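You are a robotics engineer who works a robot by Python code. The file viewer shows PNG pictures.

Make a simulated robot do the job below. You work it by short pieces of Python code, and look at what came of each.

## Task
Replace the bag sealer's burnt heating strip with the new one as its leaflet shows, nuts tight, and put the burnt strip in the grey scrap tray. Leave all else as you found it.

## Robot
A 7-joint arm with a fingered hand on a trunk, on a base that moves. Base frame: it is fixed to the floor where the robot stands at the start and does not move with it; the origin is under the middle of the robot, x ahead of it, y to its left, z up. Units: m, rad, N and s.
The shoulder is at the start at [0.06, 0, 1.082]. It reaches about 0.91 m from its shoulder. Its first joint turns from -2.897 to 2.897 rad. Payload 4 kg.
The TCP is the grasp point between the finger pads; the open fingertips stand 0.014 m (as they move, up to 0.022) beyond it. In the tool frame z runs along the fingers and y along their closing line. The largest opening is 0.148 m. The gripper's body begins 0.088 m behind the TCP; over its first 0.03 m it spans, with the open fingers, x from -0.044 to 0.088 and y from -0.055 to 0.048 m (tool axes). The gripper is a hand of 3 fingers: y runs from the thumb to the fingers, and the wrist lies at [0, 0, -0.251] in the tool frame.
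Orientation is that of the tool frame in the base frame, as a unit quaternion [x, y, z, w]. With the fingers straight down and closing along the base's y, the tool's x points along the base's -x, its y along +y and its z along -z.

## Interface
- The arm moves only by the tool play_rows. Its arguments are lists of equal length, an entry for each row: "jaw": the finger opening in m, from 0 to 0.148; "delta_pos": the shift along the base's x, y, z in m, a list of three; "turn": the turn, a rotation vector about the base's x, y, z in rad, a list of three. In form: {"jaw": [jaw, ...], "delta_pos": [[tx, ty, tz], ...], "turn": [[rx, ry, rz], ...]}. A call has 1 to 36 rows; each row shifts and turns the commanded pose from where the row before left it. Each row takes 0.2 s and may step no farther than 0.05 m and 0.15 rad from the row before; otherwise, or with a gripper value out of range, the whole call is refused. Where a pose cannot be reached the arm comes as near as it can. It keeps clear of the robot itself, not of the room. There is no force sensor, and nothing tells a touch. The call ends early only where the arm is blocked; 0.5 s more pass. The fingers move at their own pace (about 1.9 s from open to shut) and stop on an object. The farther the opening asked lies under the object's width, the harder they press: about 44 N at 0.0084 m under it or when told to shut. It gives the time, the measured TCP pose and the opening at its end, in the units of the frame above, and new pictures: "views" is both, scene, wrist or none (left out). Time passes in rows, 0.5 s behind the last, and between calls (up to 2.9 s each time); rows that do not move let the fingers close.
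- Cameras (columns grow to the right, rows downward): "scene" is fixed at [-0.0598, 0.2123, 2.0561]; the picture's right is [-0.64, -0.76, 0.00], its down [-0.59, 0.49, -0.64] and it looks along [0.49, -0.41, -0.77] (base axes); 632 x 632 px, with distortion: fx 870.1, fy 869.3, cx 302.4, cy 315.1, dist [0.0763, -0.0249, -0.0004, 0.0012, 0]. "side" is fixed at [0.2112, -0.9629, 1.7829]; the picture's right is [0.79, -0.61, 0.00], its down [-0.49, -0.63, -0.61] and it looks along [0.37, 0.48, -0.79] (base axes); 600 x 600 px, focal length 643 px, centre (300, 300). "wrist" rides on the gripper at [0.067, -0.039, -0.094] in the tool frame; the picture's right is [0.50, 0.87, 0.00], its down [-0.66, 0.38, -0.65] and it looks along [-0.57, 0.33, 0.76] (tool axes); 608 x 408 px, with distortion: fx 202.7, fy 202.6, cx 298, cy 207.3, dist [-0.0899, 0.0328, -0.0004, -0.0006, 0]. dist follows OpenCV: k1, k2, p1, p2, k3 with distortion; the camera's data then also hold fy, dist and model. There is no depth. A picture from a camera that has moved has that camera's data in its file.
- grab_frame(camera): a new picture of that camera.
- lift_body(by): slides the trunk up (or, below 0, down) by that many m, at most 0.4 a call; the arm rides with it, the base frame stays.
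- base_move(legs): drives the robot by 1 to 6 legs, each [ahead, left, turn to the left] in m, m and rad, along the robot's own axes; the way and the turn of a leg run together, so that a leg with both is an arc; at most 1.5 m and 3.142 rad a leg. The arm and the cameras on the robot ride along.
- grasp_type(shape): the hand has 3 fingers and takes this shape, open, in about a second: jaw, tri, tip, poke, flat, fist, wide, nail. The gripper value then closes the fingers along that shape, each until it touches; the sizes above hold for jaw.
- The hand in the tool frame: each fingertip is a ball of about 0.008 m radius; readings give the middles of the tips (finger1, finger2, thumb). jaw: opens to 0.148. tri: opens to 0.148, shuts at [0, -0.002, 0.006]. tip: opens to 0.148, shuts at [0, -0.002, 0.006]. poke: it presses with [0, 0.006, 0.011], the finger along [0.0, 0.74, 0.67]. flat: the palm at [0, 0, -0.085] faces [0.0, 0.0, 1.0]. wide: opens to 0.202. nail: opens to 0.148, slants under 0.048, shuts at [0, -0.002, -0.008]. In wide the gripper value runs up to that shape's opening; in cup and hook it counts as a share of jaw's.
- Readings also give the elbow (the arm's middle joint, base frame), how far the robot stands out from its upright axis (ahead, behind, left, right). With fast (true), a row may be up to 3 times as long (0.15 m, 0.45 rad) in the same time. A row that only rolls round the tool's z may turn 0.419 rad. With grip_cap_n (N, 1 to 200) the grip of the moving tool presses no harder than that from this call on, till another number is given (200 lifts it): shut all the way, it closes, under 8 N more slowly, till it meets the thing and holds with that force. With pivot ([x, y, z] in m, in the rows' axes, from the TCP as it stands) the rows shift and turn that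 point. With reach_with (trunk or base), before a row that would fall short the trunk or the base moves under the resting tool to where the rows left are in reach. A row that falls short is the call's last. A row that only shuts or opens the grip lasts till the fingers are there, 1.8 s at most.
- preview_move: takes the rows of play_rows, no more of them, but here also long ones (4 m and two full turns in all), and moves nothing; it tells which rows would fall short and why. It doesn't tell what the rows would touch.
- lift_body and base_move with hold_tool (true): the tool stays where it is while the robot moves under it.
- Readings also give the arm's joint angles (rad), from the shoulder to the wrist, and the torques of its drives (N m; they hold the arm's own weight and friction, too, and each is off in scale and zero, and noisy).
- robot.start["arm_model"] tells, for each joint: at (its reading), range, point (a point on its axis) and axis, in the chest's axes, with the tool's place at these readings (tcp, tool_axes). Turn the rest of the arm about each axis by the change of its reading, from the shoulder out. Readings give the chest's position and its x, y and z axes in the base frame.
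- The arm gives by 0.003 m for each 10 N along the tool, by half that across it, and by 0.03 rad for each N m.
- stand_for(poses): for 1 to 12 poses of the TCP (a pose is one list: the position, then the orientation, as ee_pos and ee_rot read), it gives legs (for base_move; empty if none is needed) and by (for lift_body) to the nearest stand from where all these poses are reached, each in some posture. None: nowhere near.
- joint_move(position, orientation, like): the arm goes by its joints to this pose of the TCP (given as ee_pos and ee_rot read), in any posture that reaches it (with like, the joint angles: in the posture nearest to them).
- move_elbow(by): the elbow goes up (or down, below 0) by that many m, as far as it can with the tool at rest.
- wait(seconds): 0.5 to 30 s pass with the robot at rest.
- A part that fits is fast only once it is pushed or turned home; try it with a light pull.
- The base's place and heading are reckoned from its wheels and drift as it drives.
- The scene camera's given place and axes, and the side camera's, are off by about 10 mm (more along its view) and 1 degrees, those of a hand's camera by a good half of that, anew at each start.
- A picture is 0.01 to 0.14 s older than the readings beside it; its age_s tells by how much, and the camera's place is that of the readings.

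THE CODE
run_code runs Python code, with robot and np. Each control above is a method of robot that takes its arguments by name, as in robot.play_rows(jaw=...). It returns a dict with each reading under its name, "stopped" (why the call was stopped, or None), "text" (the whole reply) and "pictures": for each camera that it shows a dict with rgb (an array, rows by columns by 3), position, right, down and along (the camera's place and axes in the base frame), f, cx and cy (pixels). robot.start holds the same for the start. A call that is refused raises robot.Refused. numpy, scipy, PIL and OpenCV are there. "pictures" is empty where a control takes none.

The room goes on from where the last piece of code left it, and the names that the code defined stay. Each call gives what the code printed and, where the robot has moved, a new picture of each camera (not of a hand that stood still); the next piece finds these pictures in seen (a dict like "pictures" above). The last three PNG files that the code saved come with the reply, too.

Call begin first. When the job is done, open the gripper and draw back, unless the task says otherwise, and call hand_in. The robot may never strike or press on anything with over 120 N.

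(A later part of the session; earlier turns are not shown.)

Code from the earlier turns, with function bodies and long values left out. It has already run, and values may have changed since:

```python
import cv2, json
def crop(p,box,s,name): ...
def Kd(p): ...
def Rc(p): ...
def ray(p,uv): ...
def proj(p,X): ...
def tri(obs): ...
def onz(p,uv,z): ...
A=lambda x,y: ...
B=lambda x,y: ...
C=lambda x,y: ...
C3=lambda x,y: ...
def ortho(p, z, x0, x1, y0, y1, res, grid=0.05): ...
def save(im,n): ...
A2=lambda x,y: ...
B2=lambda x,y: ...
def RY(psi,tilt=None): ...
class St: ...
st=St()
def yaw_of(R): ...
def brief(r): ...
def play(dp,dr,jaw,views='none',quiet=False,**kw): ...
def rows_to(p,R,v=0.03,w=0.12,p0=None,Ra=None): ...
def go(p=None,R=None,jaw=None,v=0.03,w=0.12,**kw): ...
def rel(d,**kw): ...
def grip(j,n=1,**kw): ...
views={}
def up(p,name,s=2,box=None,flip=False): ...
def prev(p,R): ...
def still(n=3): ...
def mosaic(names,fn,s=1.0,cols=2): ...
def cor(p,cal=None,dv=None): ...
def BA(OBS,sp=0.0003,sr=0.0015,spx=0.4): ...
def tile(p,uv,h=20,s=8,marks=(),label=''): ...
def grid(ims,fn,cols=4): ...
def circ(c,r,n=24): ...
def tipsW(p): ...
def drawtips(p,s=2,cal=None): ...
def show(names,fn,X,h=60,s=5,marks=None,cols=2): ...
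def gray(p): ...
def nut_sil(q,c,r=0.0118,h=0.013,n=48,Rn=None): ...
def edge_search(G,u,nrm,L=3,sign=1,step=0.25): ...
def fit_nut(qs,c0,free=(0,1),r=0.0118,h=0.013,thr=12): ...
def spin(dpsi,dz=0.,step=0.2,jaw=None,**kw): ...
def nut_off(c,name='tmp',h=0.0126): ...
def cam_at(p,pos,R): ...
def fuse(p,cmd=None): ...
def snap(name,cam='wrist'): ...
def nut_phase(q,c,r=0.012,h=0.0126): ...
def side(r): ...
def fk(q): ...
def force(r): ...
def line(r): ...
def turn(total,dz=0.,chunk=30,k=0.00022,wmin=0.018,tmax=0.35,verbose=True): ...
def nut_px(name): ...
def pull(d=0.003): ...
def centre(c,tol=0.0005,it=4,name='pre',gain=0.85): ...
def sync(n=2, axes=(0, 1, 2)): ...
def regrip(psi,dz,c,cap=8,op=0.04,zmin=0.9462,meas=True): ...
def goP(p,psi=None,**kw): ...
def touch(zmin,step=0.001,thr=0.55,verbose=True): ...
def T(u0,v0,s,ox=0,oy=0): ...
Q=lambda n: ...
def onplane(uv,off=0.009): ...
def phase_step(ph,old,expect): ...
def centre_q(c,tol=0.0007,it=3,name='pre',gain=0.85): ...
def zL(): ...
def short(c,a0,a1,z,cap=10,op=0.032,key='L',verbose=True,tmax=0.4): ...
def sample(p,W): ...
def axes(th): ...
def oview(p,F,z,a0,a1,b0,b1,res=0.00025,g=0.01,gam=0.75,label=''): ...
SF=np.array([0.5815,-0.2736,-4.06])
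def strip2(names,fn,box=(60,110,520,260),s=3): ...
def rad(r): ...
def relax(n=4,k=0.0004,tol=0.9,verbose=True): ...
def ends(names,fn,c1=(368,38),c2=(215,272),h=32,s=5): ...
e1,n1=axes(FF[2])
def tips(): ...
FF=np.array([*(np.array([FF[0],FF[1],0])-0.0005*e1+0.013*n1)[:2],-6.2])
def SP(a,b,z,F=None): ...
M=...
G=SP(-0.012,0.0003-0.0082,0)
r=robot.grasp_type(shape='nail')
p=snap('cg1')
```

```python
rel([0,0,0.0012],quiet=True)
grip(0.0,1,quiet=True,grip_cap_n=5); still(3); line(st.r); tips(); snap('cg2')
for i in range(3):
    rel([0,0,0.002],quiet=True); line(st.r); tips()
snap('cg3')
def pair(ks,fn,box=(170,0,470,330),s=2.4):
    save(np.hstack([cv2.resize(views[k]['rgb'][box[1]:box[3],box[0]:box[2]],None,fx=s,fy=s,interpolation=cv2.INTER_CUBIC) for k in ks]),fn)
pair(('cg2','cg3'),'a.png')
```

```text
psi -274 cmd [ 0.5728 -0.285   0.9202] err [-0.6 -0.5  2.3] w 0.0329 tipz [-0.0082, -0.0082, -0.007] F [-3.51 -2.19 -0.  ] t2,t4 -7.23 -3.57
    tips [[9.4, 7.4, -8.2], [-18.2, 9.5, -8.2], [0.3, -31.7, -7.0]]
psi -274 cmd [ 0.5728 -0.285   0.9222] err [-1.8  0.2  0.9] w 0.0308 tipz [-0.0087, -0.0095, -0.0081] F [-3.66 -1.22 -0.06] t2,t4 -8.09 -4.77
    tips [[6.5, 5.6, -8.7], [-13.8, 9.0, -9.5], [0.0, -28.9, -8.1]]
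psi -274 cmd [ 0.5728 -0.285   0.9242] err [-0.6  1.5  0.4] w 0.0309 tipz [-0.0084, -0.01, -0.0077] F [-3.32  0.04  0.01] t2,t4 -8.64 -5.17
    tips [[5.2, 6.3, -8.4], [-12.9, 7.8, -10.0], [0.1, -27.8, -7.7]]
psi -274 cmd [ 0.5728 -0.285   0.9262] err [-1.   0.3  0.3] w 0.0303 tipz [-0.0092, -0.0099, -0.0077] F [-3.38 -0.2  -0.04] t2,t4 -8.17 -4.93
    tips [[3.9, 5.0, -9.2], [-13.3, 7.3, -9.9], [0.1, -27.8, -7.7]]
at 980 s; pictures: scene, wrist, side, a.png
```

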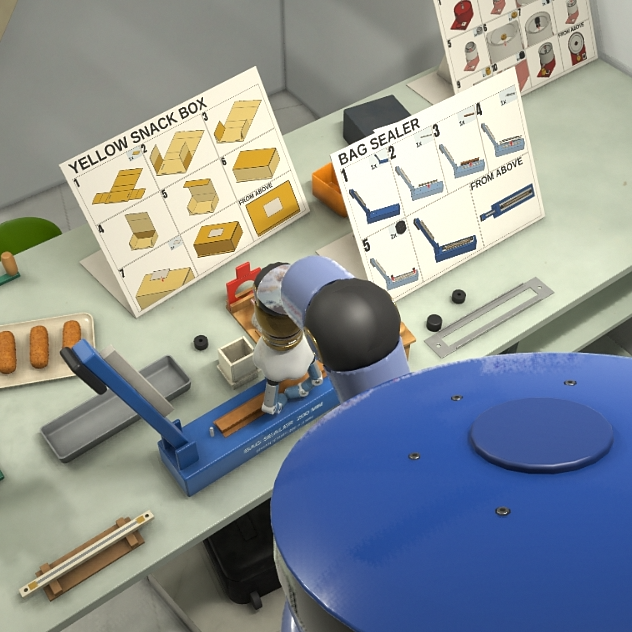

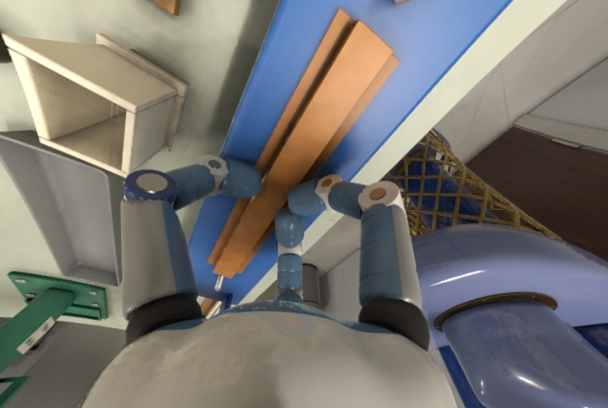

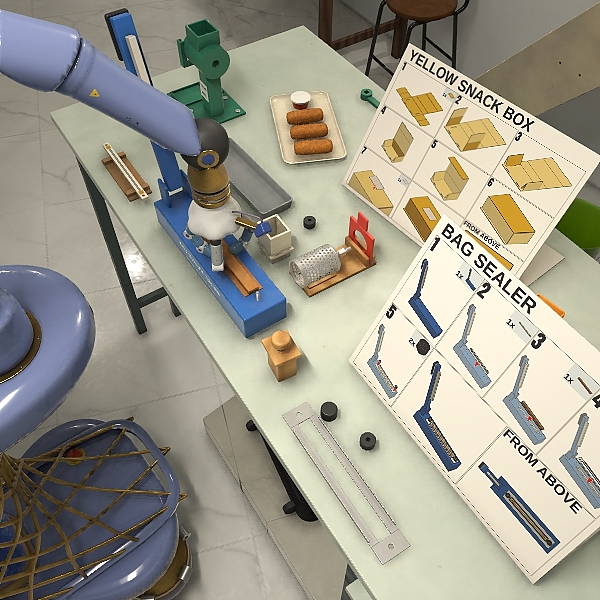

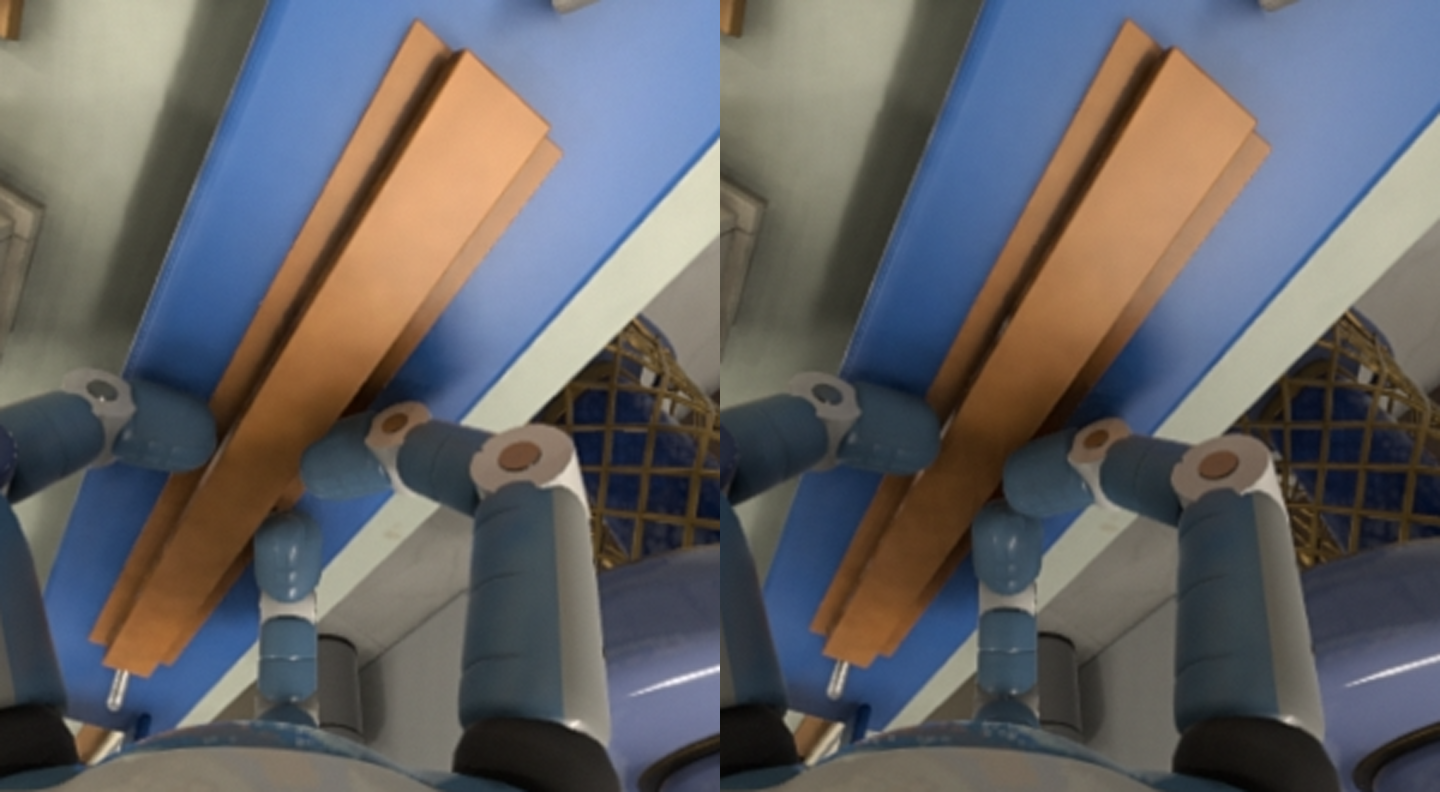

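```python
for i in range(6):
    F=force(st.r)
    if np.hypot(*F[:2])<0.8: break
    d=np.clip(F[:2]*0.0004,-0.0012,0.0012); rel([d[0],d[1],0],quiet=True); line(st.r); tips()
snap('cg4'); pair(('cg3','cg4'),'a.png')
```

```text
psi -274 cmd [ 0.5716 -0.2851  0.9262] err [ 0.5  0.4 -0.9] w 0.0295 tipz [-0.0092, -0.0104, -0.009] F [-2.9  -0.06 -0.  ] t2,t4 -8.36 -4.55
    tips [[3.9, 5.0, -9.2], [-11.8, 6.7, -10.4], [0.7, -28.4, -9.0]]
psi -274 cmd [ 0.5704 -0.2851  0.9262] err [-0.6 -1.1  0.7] w 0.0296 tipz [-0.0095, -0.0104, -0.009] F [-1.47  0.21 -0.01] t2,t4 -8.34 -4.39
    tips [[3.1, 4.0, -9.5], [-11.8, 6.7, -10.4], [0.7, -28.4, -9.0]]
psi -274 cmd [ 0.5698 -0.285   0.9262] err [-0.1 -1.3  0.8] w 0.0296 tipz [-0.0095, -0.0104, -0.009] F [-1.86  0.4   0.01] t2,t4 -7.94 -4.45
    tips [[3.1, 4.0, -9.5], [-11.8, 6.7, -10.4], [0.7, -28.4, -9.0]]
psi -274 cmd [ 0.5691 -0.2849  0.9262] err [ 0.5 -1.4  0.6] w 0.0296 tipz [-0.0095, -0.0104, -0.009] F [-1.76  0.13 -0.  ] t2,t4 -8.22 -4.07
    tips [[3.1, 4.0, -9.5], [-11.8, 6.7, -10.4], [0.7, -28.4, -9.0]]
psi -274 cmd [ 0.5684 -0.2848  0.9262] err [ 1.1 -1.4  0.5] w 0.0296 tipz [-0.0095, -0.0104, -0.009] F [-1.5   0.25  0.01] t2,t4 -8.17 -3.87
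    tips [[3.1, 4.0, -9.5], [-11.8, 6.7, -10.4], [0.7, -28.4, -9.0]]
psi -274 cmd [ 0.5678 -0.2847  0.9262] err [1.3 0.3 0.4] w 0.0296 tipz [-0.0107, -0.0104, -0.0086] F [-0.13 -0.22  0.02] t2,t4 -7.94 -3.48
    tips [[3.2, 3.0, -10.7], [-11.8, 6.7, -10.4], [0.2, -29.4, -8.6]]
at 985 s; pictures: scene, wrist, side, a.png
```

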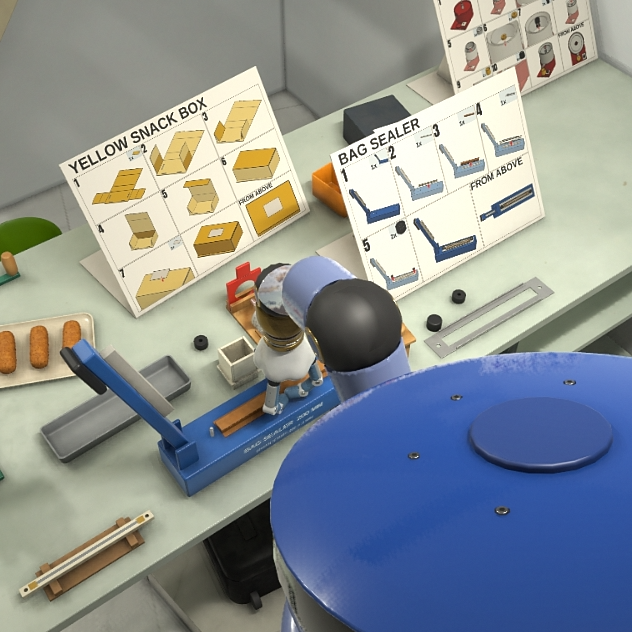

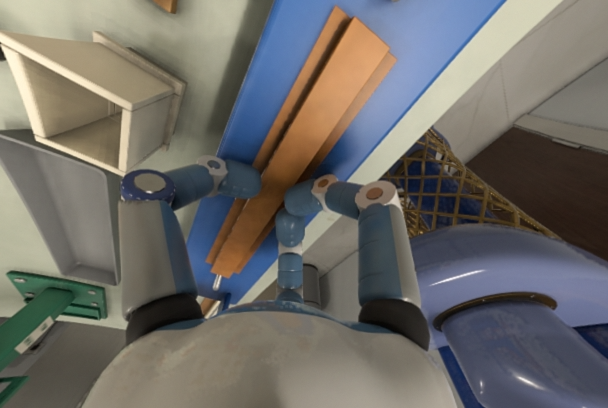

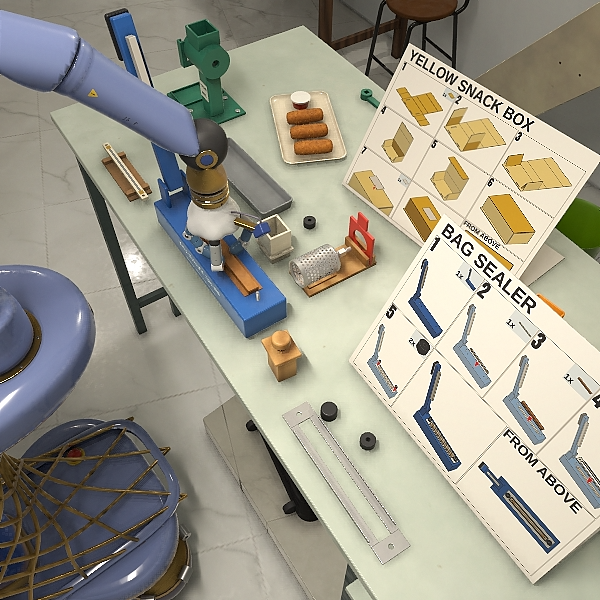

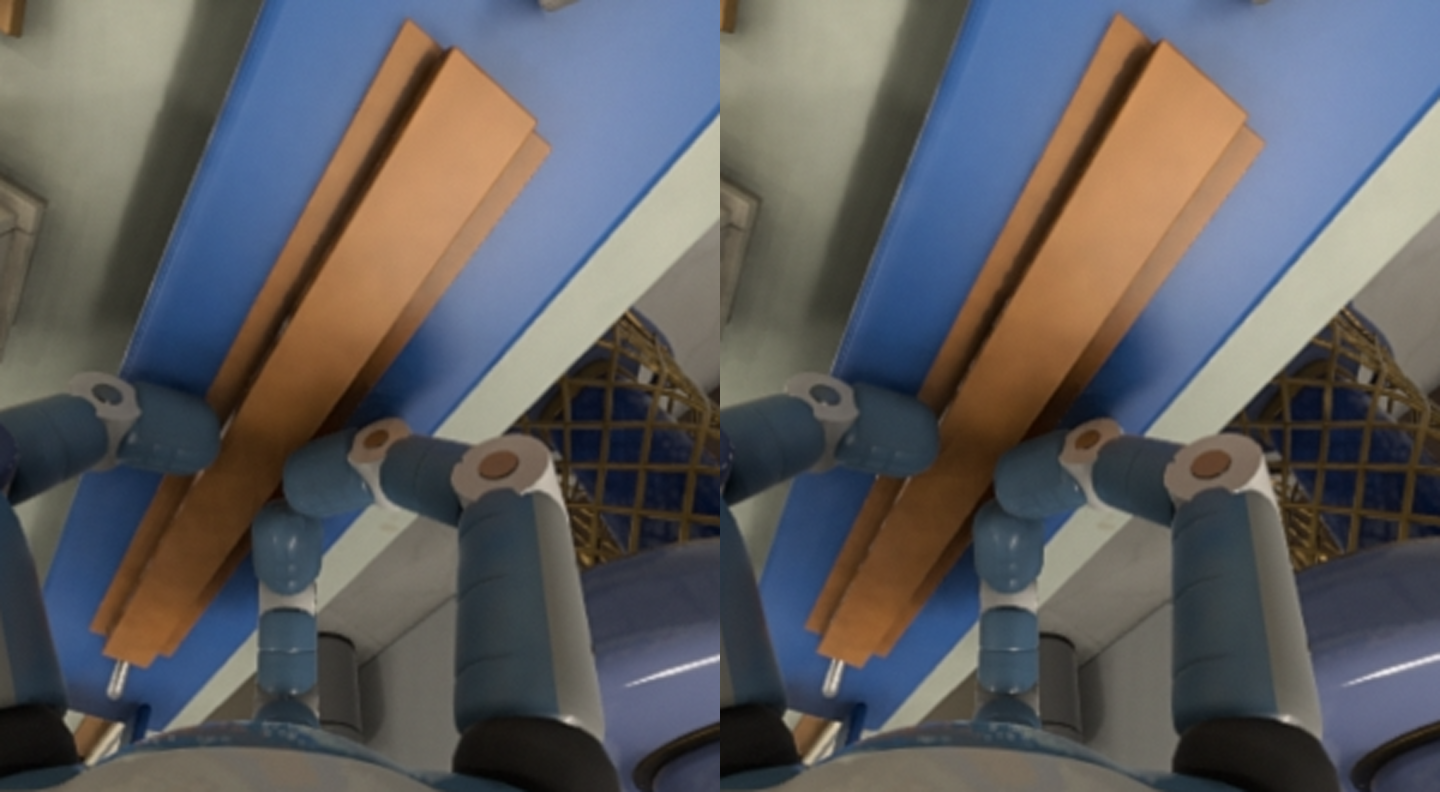

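```python
ks=[]
for i in range(3):
    rel([0,0,0.003],v=0.0015,quiet=True); line(st.r); tips(); relax(2,verbose=False); snap('cl%d'%i); ks.append('cl%d'%i)
    if st.r['grip_width']<0.024: break
pair(['cg4']+ks[-1:],'a.png')
s2=robot.grab_frame(camera='scene')['pictures']['scene']; crop(s2,(190,330,350,450),6,'b.png')
```

```text
psi -274 cmd [ 0.5678 -0.2847  0.9292] err [0.8 1.6 1.4] w 0.0284 tipz [-0.0091, -0.0089, -0.0094] F [-0.06 -0.04 -0.  ] t2,t4 -7.53 -3.79
    tips [[3.6, 1.5, -9.1], [-12.8, 7.1, -8.9], [0.5, -29.9, -9.4]]
psi -274 cmd [ 0.5678 -0.2847  0.9322] err [-0.5  1.6  1.3] w 0.0231 tipz [-0.0083, -0.0067, -0.0076] F [0.26 0.44 0.03] t2,t4 -7.88 -4.03
    tips [[5.1, 1.5, -8.3], [-7.2, 4.1, -6.7], [0.2, -30.7, -7.6]]
at 987 s; pictures: scene, wrist, side, a.png, b.png
```

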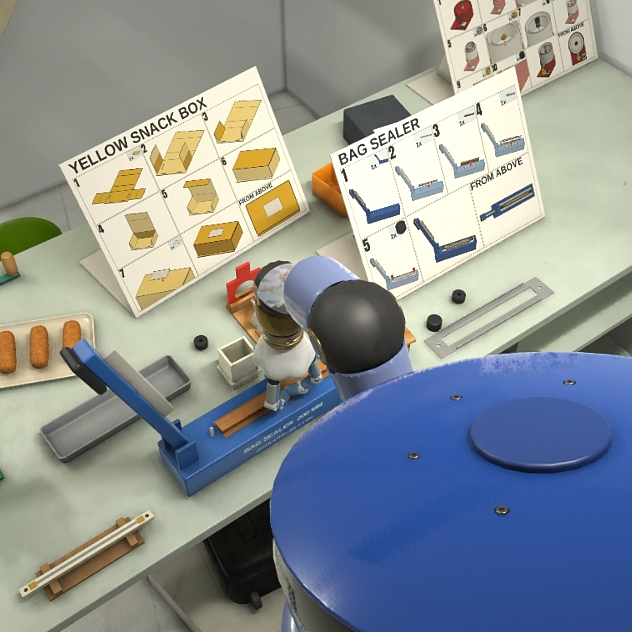

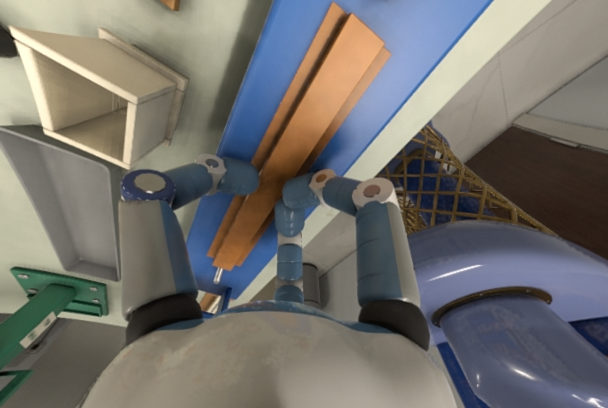

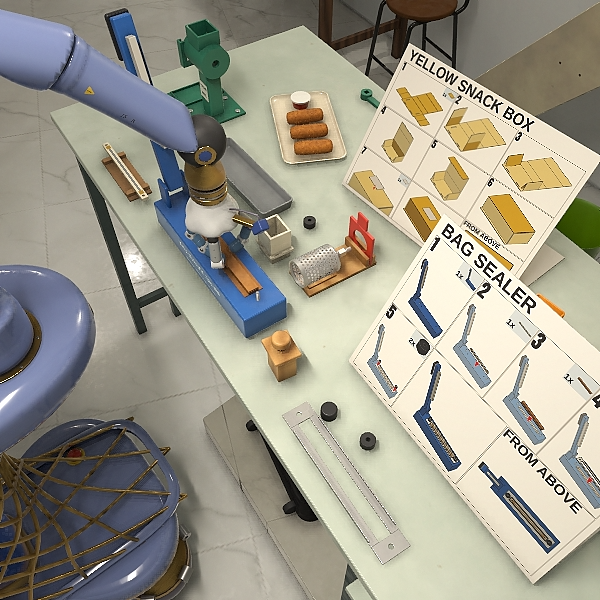

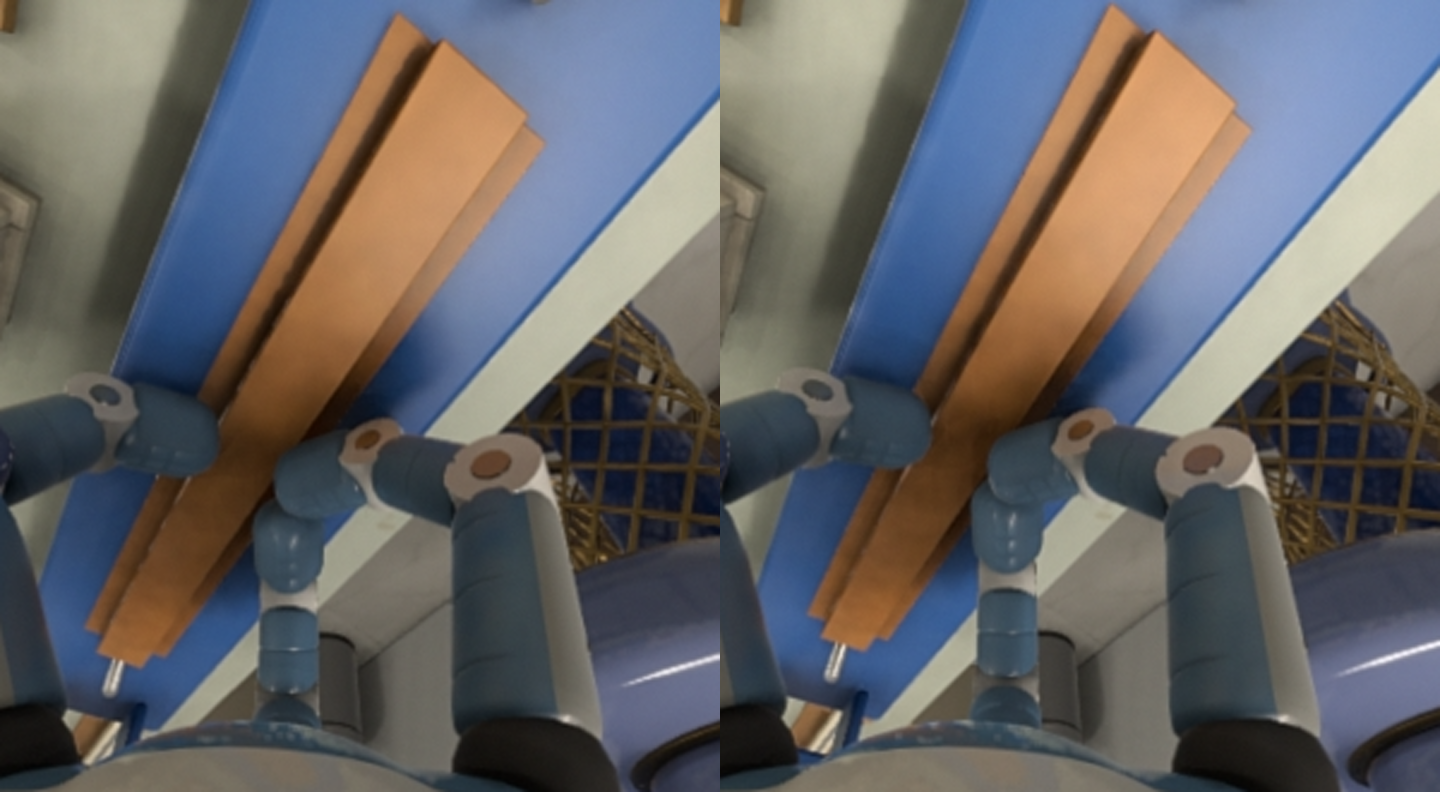

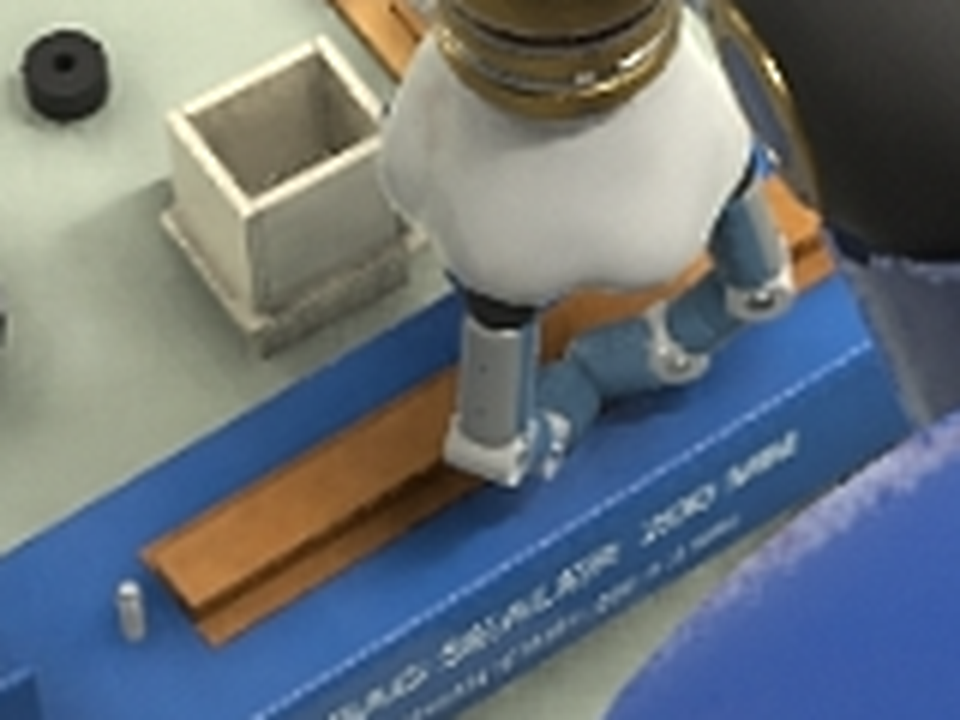

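```python
goP([st.p[0]+0.002,st.p[1],0.9245],v=0.002); line(st.r)
grip(0.046,1,quiet=True); line(st.r); tips(); goP([st.p[0],st.p[1],0.975],v=0.006)
r=robot.grasp_type(shape='jaw'); st.r=r; st.jaw=0.148; grip(0.05,1,quiet=True,grip_cap_n=20)
G=SP(-0.001,-0.0055,0); goP([G[0],G[1],0.955],v=0.008); sync(); p=snap('cg0')
save(np.vstack([oview(cor(p),SF,z,-0.15,0.15,-0.04,0.04,0.00022,label=str(z)) for z in (0.921,0.929)]),'b.png')
```

```text
psi -274 cmd [ 0.5698 -0.2847  0.9245] err [-0.4  2.   3.1] w 0.0231 tipz [-0.01, -0.0092, -0.0079] F [-1.8   0.55 -0.02] t2,t4 -5.88 -2.38
psi -274 cmd [ 0.5698 -0.2847  0.9245] err [0.6 0.6 0.8] w 0.0486 tipz [-0.0088, -0.0081, -0.0078] F [-0.17  0.3   0.01] t2,t4 -7.9 -3.77
    tips [[28.2, 15.8, -8.8], [-27.2, 16.8, -8.1], [-1.0, -30.5, -7.8]]
at 999 s; pictures: scene, wrist, side, b.png
```

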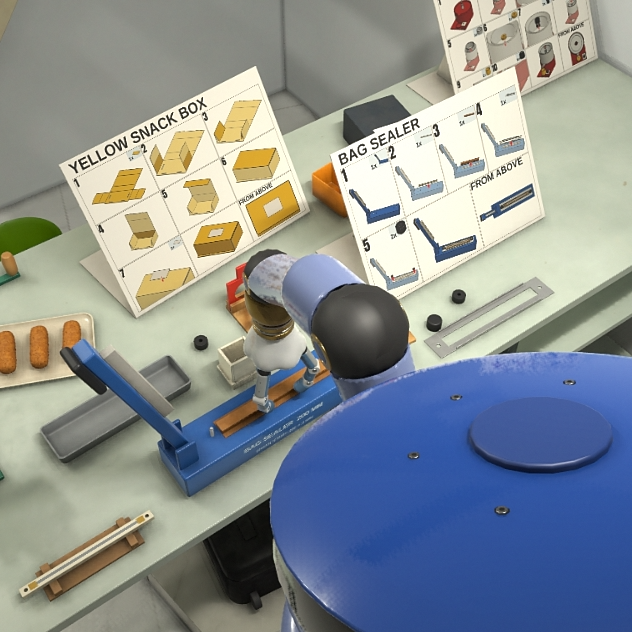

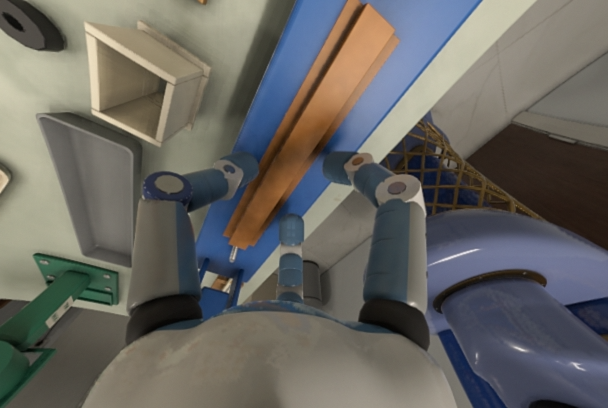

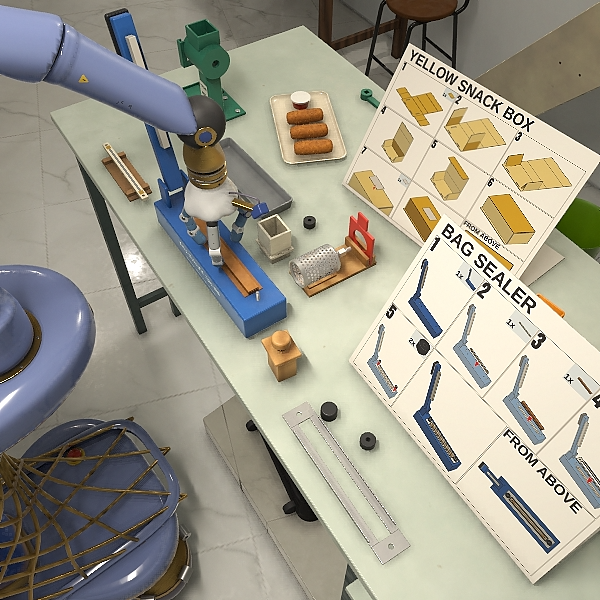

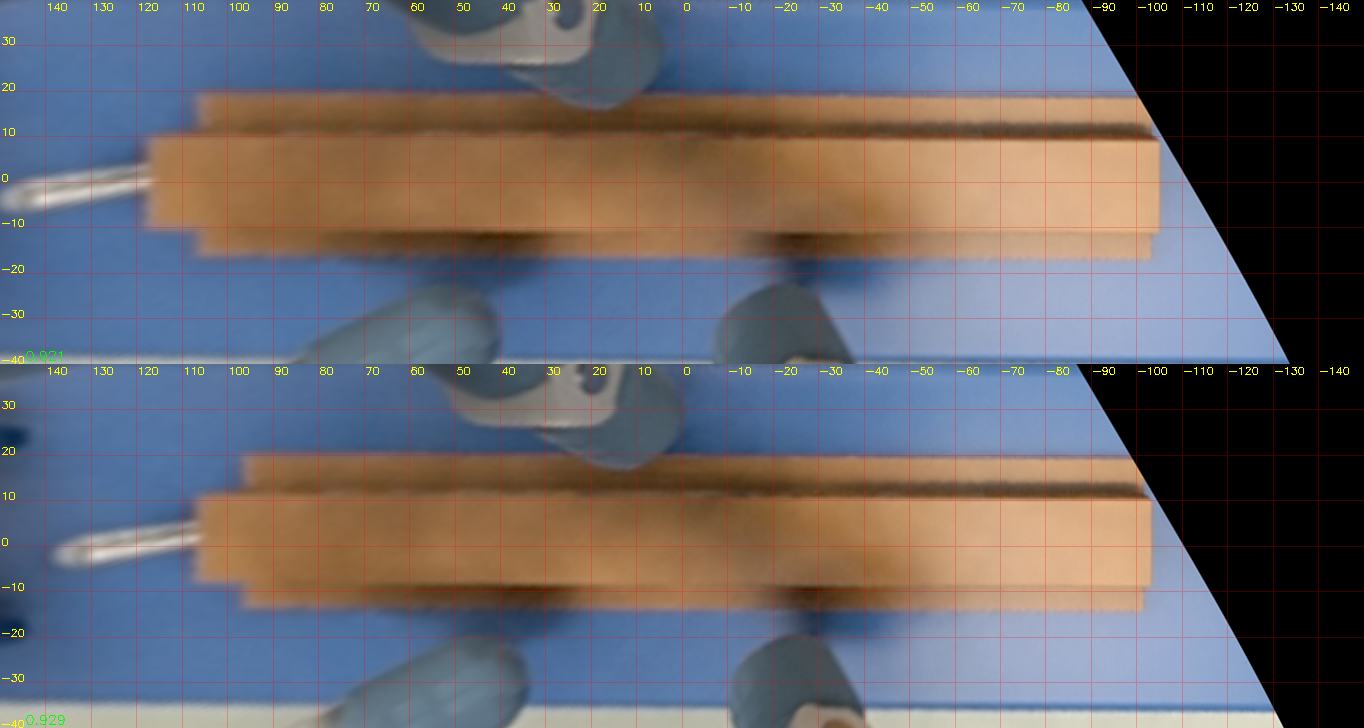

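```python
G=SP(0.002,-0.0045,0); goP([G[0],G[1],0.941],v=0.004,jaw=0.046); sync(); goP([G[0],G[1],0.9395])
print(touch(0.933,step=0.0007,thr=0.4)); zt=st.p[2]
rel([0,0,0.002],quiet=True); line(st.r)
grip(0.026,1,quiet=True,grip_cap_n=20); still(3); line(st.r); tips(); snap('cg2')
pair(('cg0','cg2'),'a.png')
```

```text
psi -274 cmd [ 0.5772 -0.2713  0.9388] err [-1.  -1.4  0.8] w 0.0461 tipz [0.0059, 0.0061, 0.0065] F [-0.67 -0.35 -0.02] t2,t4 -7.42 -4.1
psi -274 cmd [ 0.5772 -0.2713  0.9381] err [ 0.1 -0.8  0.1] w 0.0461 tipz [0.0059, 0.0061, 0.0065] F [-0.26  0.08 -0.02] t2,t4 -7.63 -3.72
psi -274 cmd [ 0.5772 -0.2713  0.9374] err [ 0.  -0.8  0.8] w 0.0461 tipz [0.0059, 0.0061, 0.0065] F [-0.15  0.15  0.01] t2,t4 -7.83 -3.84
psi -274 cmd [ 0.5772 -0.2713  0.9367] err [-0.9 -0.9  1.2] w 0.0462 tipz [0.0059, 0.0061, 0.0065] F [-0.3  -0.13 -0.03] t2,t4 -7.59 -3.73
psi -274 cmd [ 0.5772 -0.2713  0.936 ] err [-0.9 -1.   1.9] w 0.0462 tipz [0.0059, 0.0061, 0.0065] F [-0.27  0.06 -0.01] t2,t4 -7.44 -3.77
psi -274 cmd [ 0.5772 -0.2713  0.9353] err [-0.4 -1.2  2.4] w 0.0467 tipz [0.0059, 0.0053, 0.0065] F [-1.13  0.42 -0.03] t2,t4 -6.82 -3.79
psi -274 cmd [ 0.5772 -0.2713  0.9346] err [-0.1 -2.2  2.7] w 0.0468 tipz [0.0065, 0.0057, 0.0065] F [-0.72  0.96 -0.03] t2,t4 -6.53 -2.9
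True
psi -274 cmd [ 0.5772 -0.2713  0.9366] err [-1.7 -0.4  2.1] w 0.0467 tipz [0.0059, 0.0064, 0.0065] F [-0.03  0.92  0.04] t2,t4 -7.74 -3.88
psi -274 cmd [ 0.5772 -0.2713  0.9366] err [-0.7 -1.9  2.7] w 0.0266 tipz [0.0054, 0.0016, 0.0038] F [-1.44 -0.86  0.01] t2,t4 -5.68 -2.77
    tips [[18.4, 9.2, 5.4], [-10.1, 7.3, 1.6], [-0.1, -15.9, 3.8]]
at 1007 s; pictures: scene, wrist, side, a.png
```

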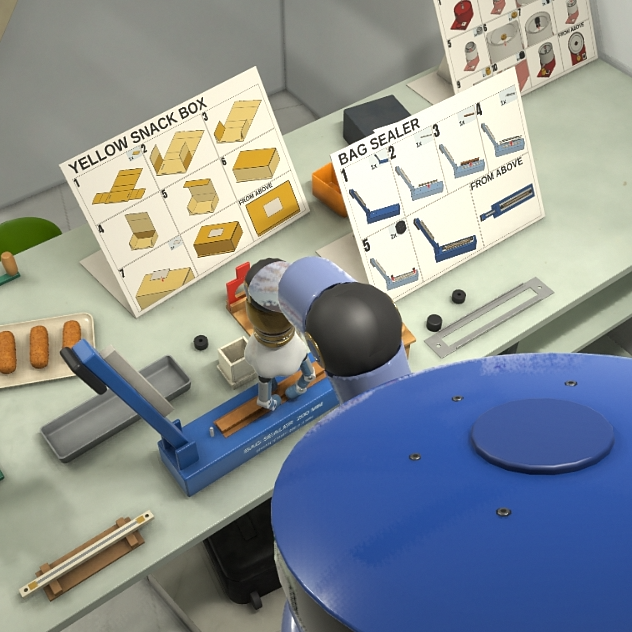

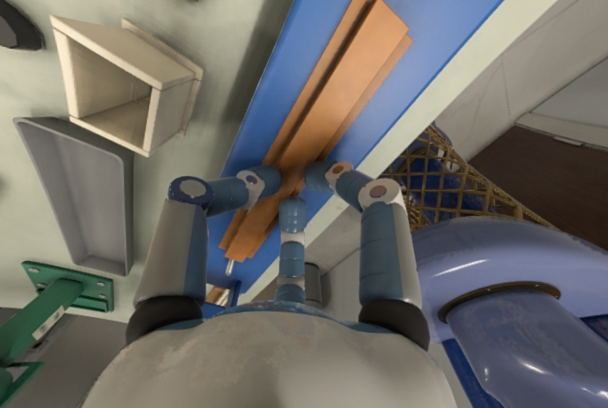

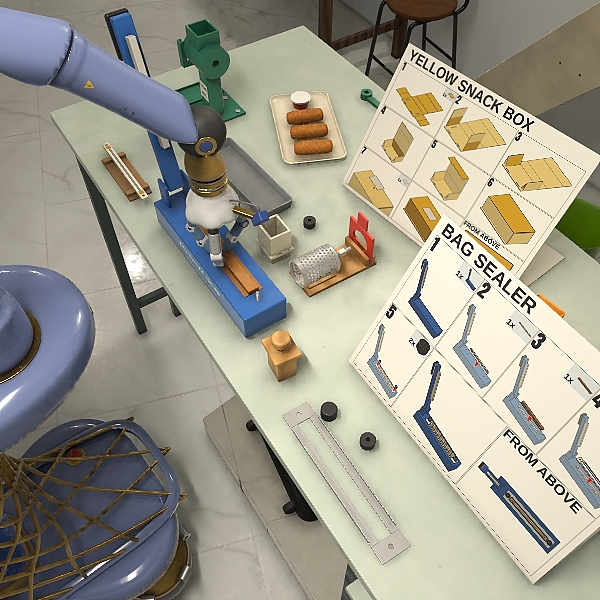

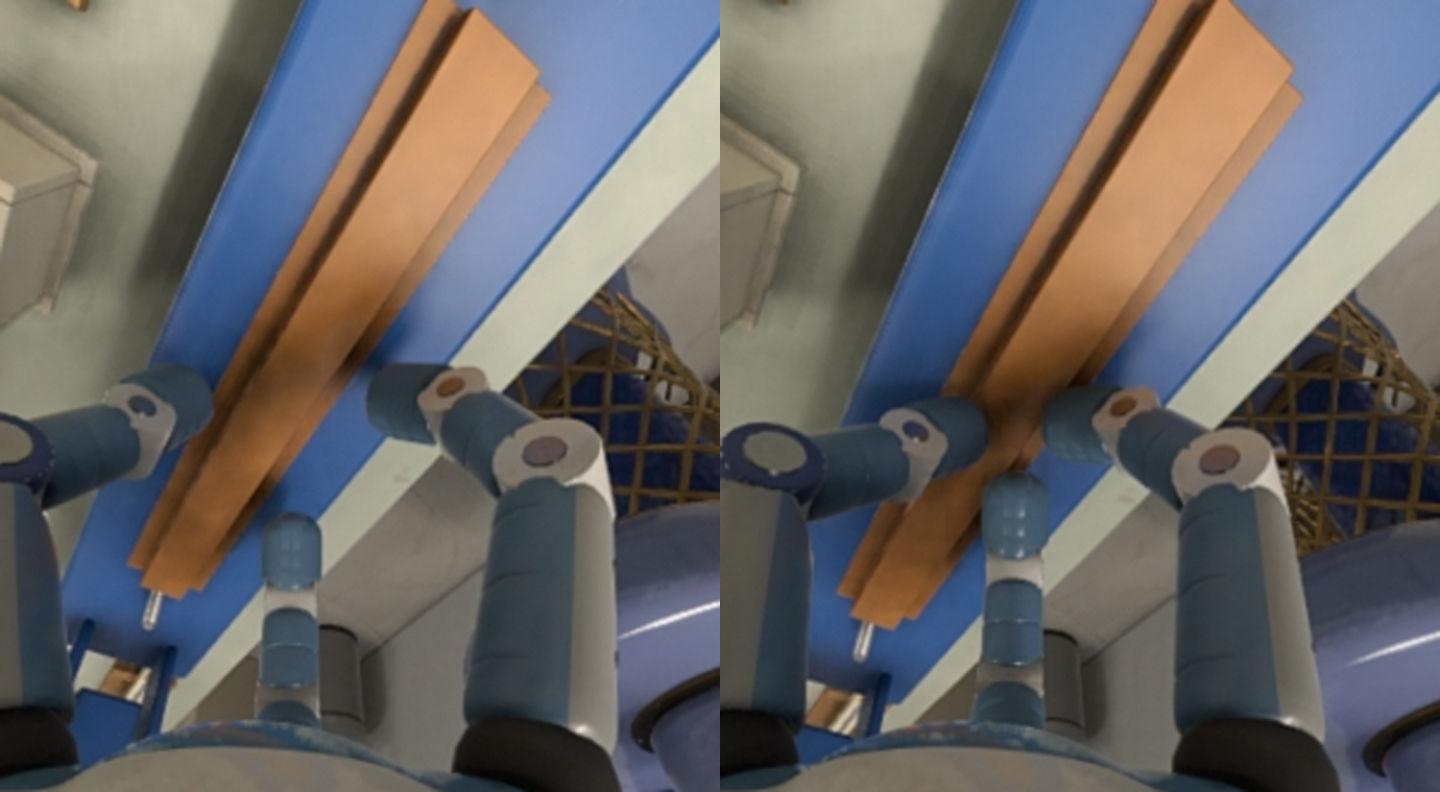

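```python
from PIL import Image
w=snap('now'); s=snap('nowS','scene'); d=snap('nowD','side')
Image.fromarray(cv2.resize(w['rgb'],None,fx=2,fy=2,interpolation=cv2.INTER_CUBIC)).save('a.png')
Image.fromarray(cv2.resize(s['rgb'],None,fx=1.6,fy=1.6,interpolation=cv2.INTER_CUBIC)).save('b.png')
Image.fromarray(cv2.resize(d['rgb'],None,fx=1.6,fy=1.6,interpolation=cv2.INTER_CUBIC)).save('c.png')
```

```text
at 1007 s; pictures: a.png, b.png, c.png
```

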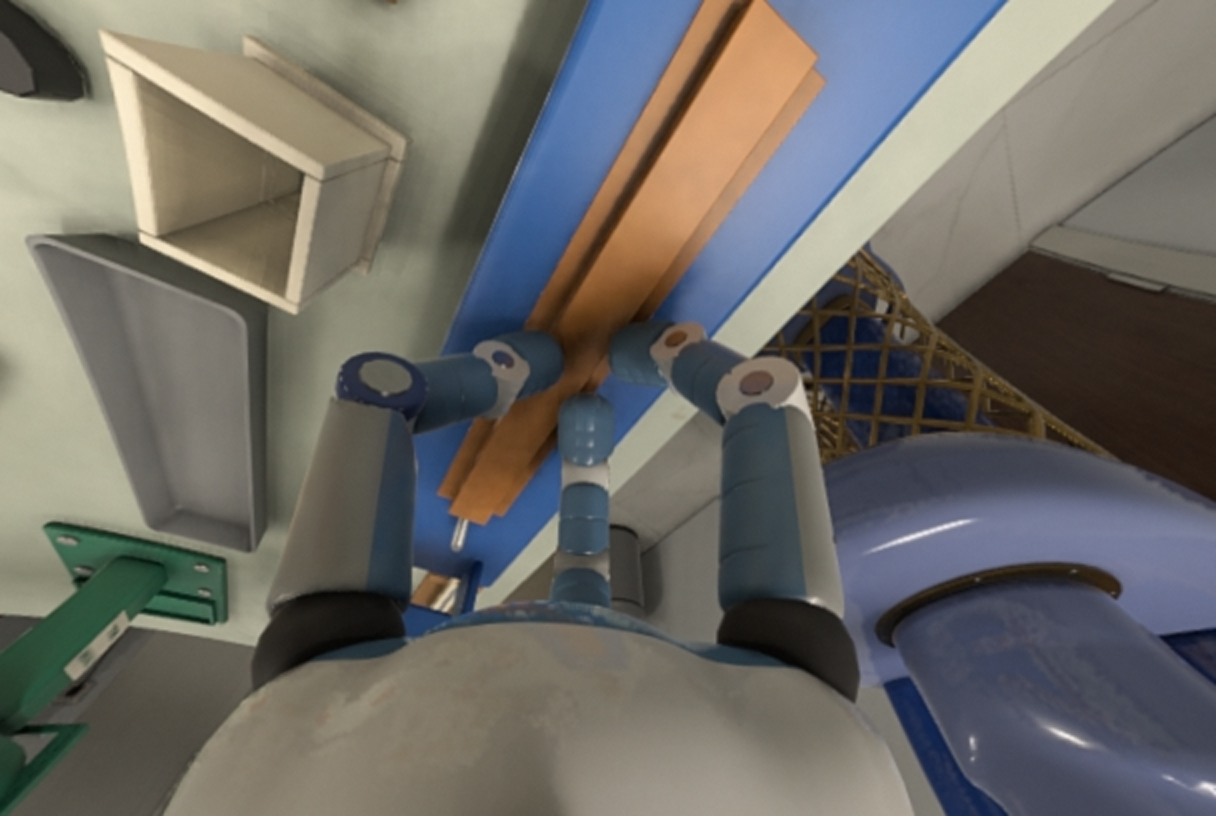

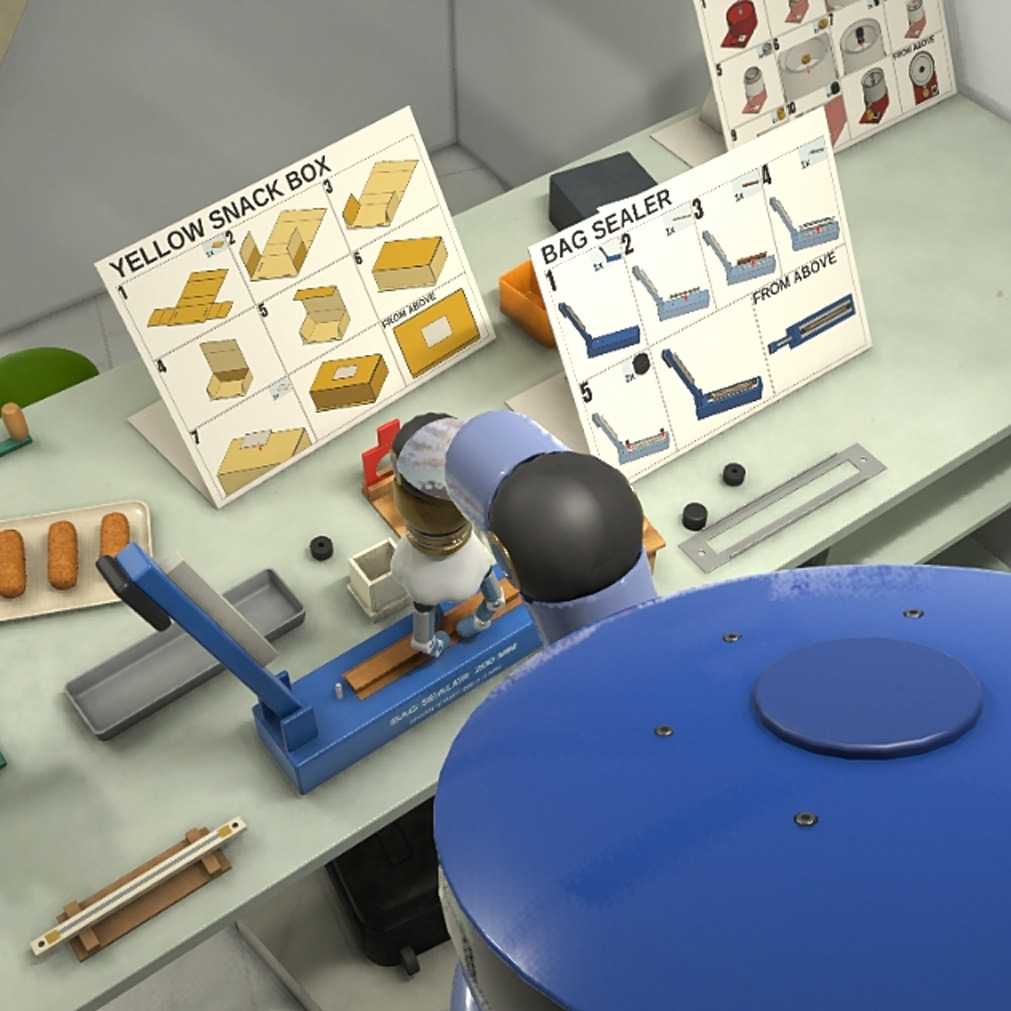

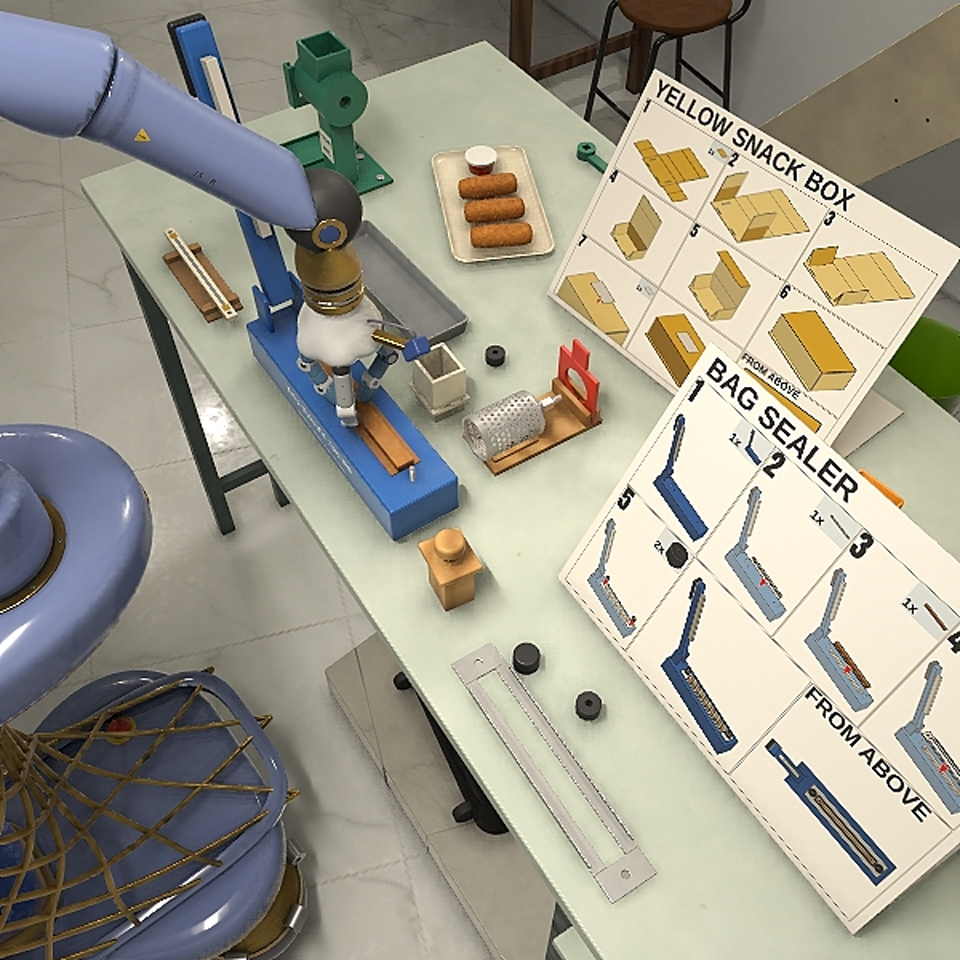

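```python
line(st.r); tips()
grip(0.042,1,quiet=True); line(st.r); tips()
rel([0,0,0.012],v=0.004,quiet=True); rel([0,0,0.03],quiet=True); line(st.r); tips()
print(sync(2)); 
p=snap('cv10'); q=cor(p)
im1=oview(q,SF,0.929,-0.14,0.14,-0.04,0.04,0.00025,label='z929')
im2=oview(q,SF,0.921,-0.14,0.14,-0.04,0.04,0.00025,label='z921')
save(np.vstack([im1,im2]),'a.png'); up(p,'b.png')
```

```text
psi -274 cmd [ 0.5772 -0.2713  0.9366] err [-0.7 -1.9  2.7] w 0.0266 tipz [0.0054, 0.0016, 0.0038] F [-1.44 -0.86  0.01] t2,t4 -5.68 -2.77
    tips [[18.4, 9.2, 5.4], [-10.1, 7.3, 1.6], [-0.1, -15.9, 3.8]]
psi -274 cmd [ 0.5772 -0.2713  0.9366] err [ 0.3 -2.8 -0.5] w 0.0429 tipz [0.0059, 0.0057, 0.0064] F [-0.31 -0.18 -0.03] t2,t4 -7.26 -3.64
    tips [[25.5, 14.0, 5.9], [-25.3, 14.1, 5.7], [-0.6, -30.0, 6.4]]
psi -274 cmd [ 0.5772 -0.2713  0.9786] err [-0.6 -1.   1.7] w 0.0433 tipz [0.0059, 0.0053, 0.0064] F [ 0.07 -0.3  -0.04] t2,t4 -7.13 -4.15
    tips [[25.5, 14.0, 5.9], [-25.2, 14.9, 5.3], [-0.6, -30.0, 6.4]]
[-0.0006 -0.0007  0.0007]
at 1010 s; pictures: scene, wrist, side, a.png, b.png
```

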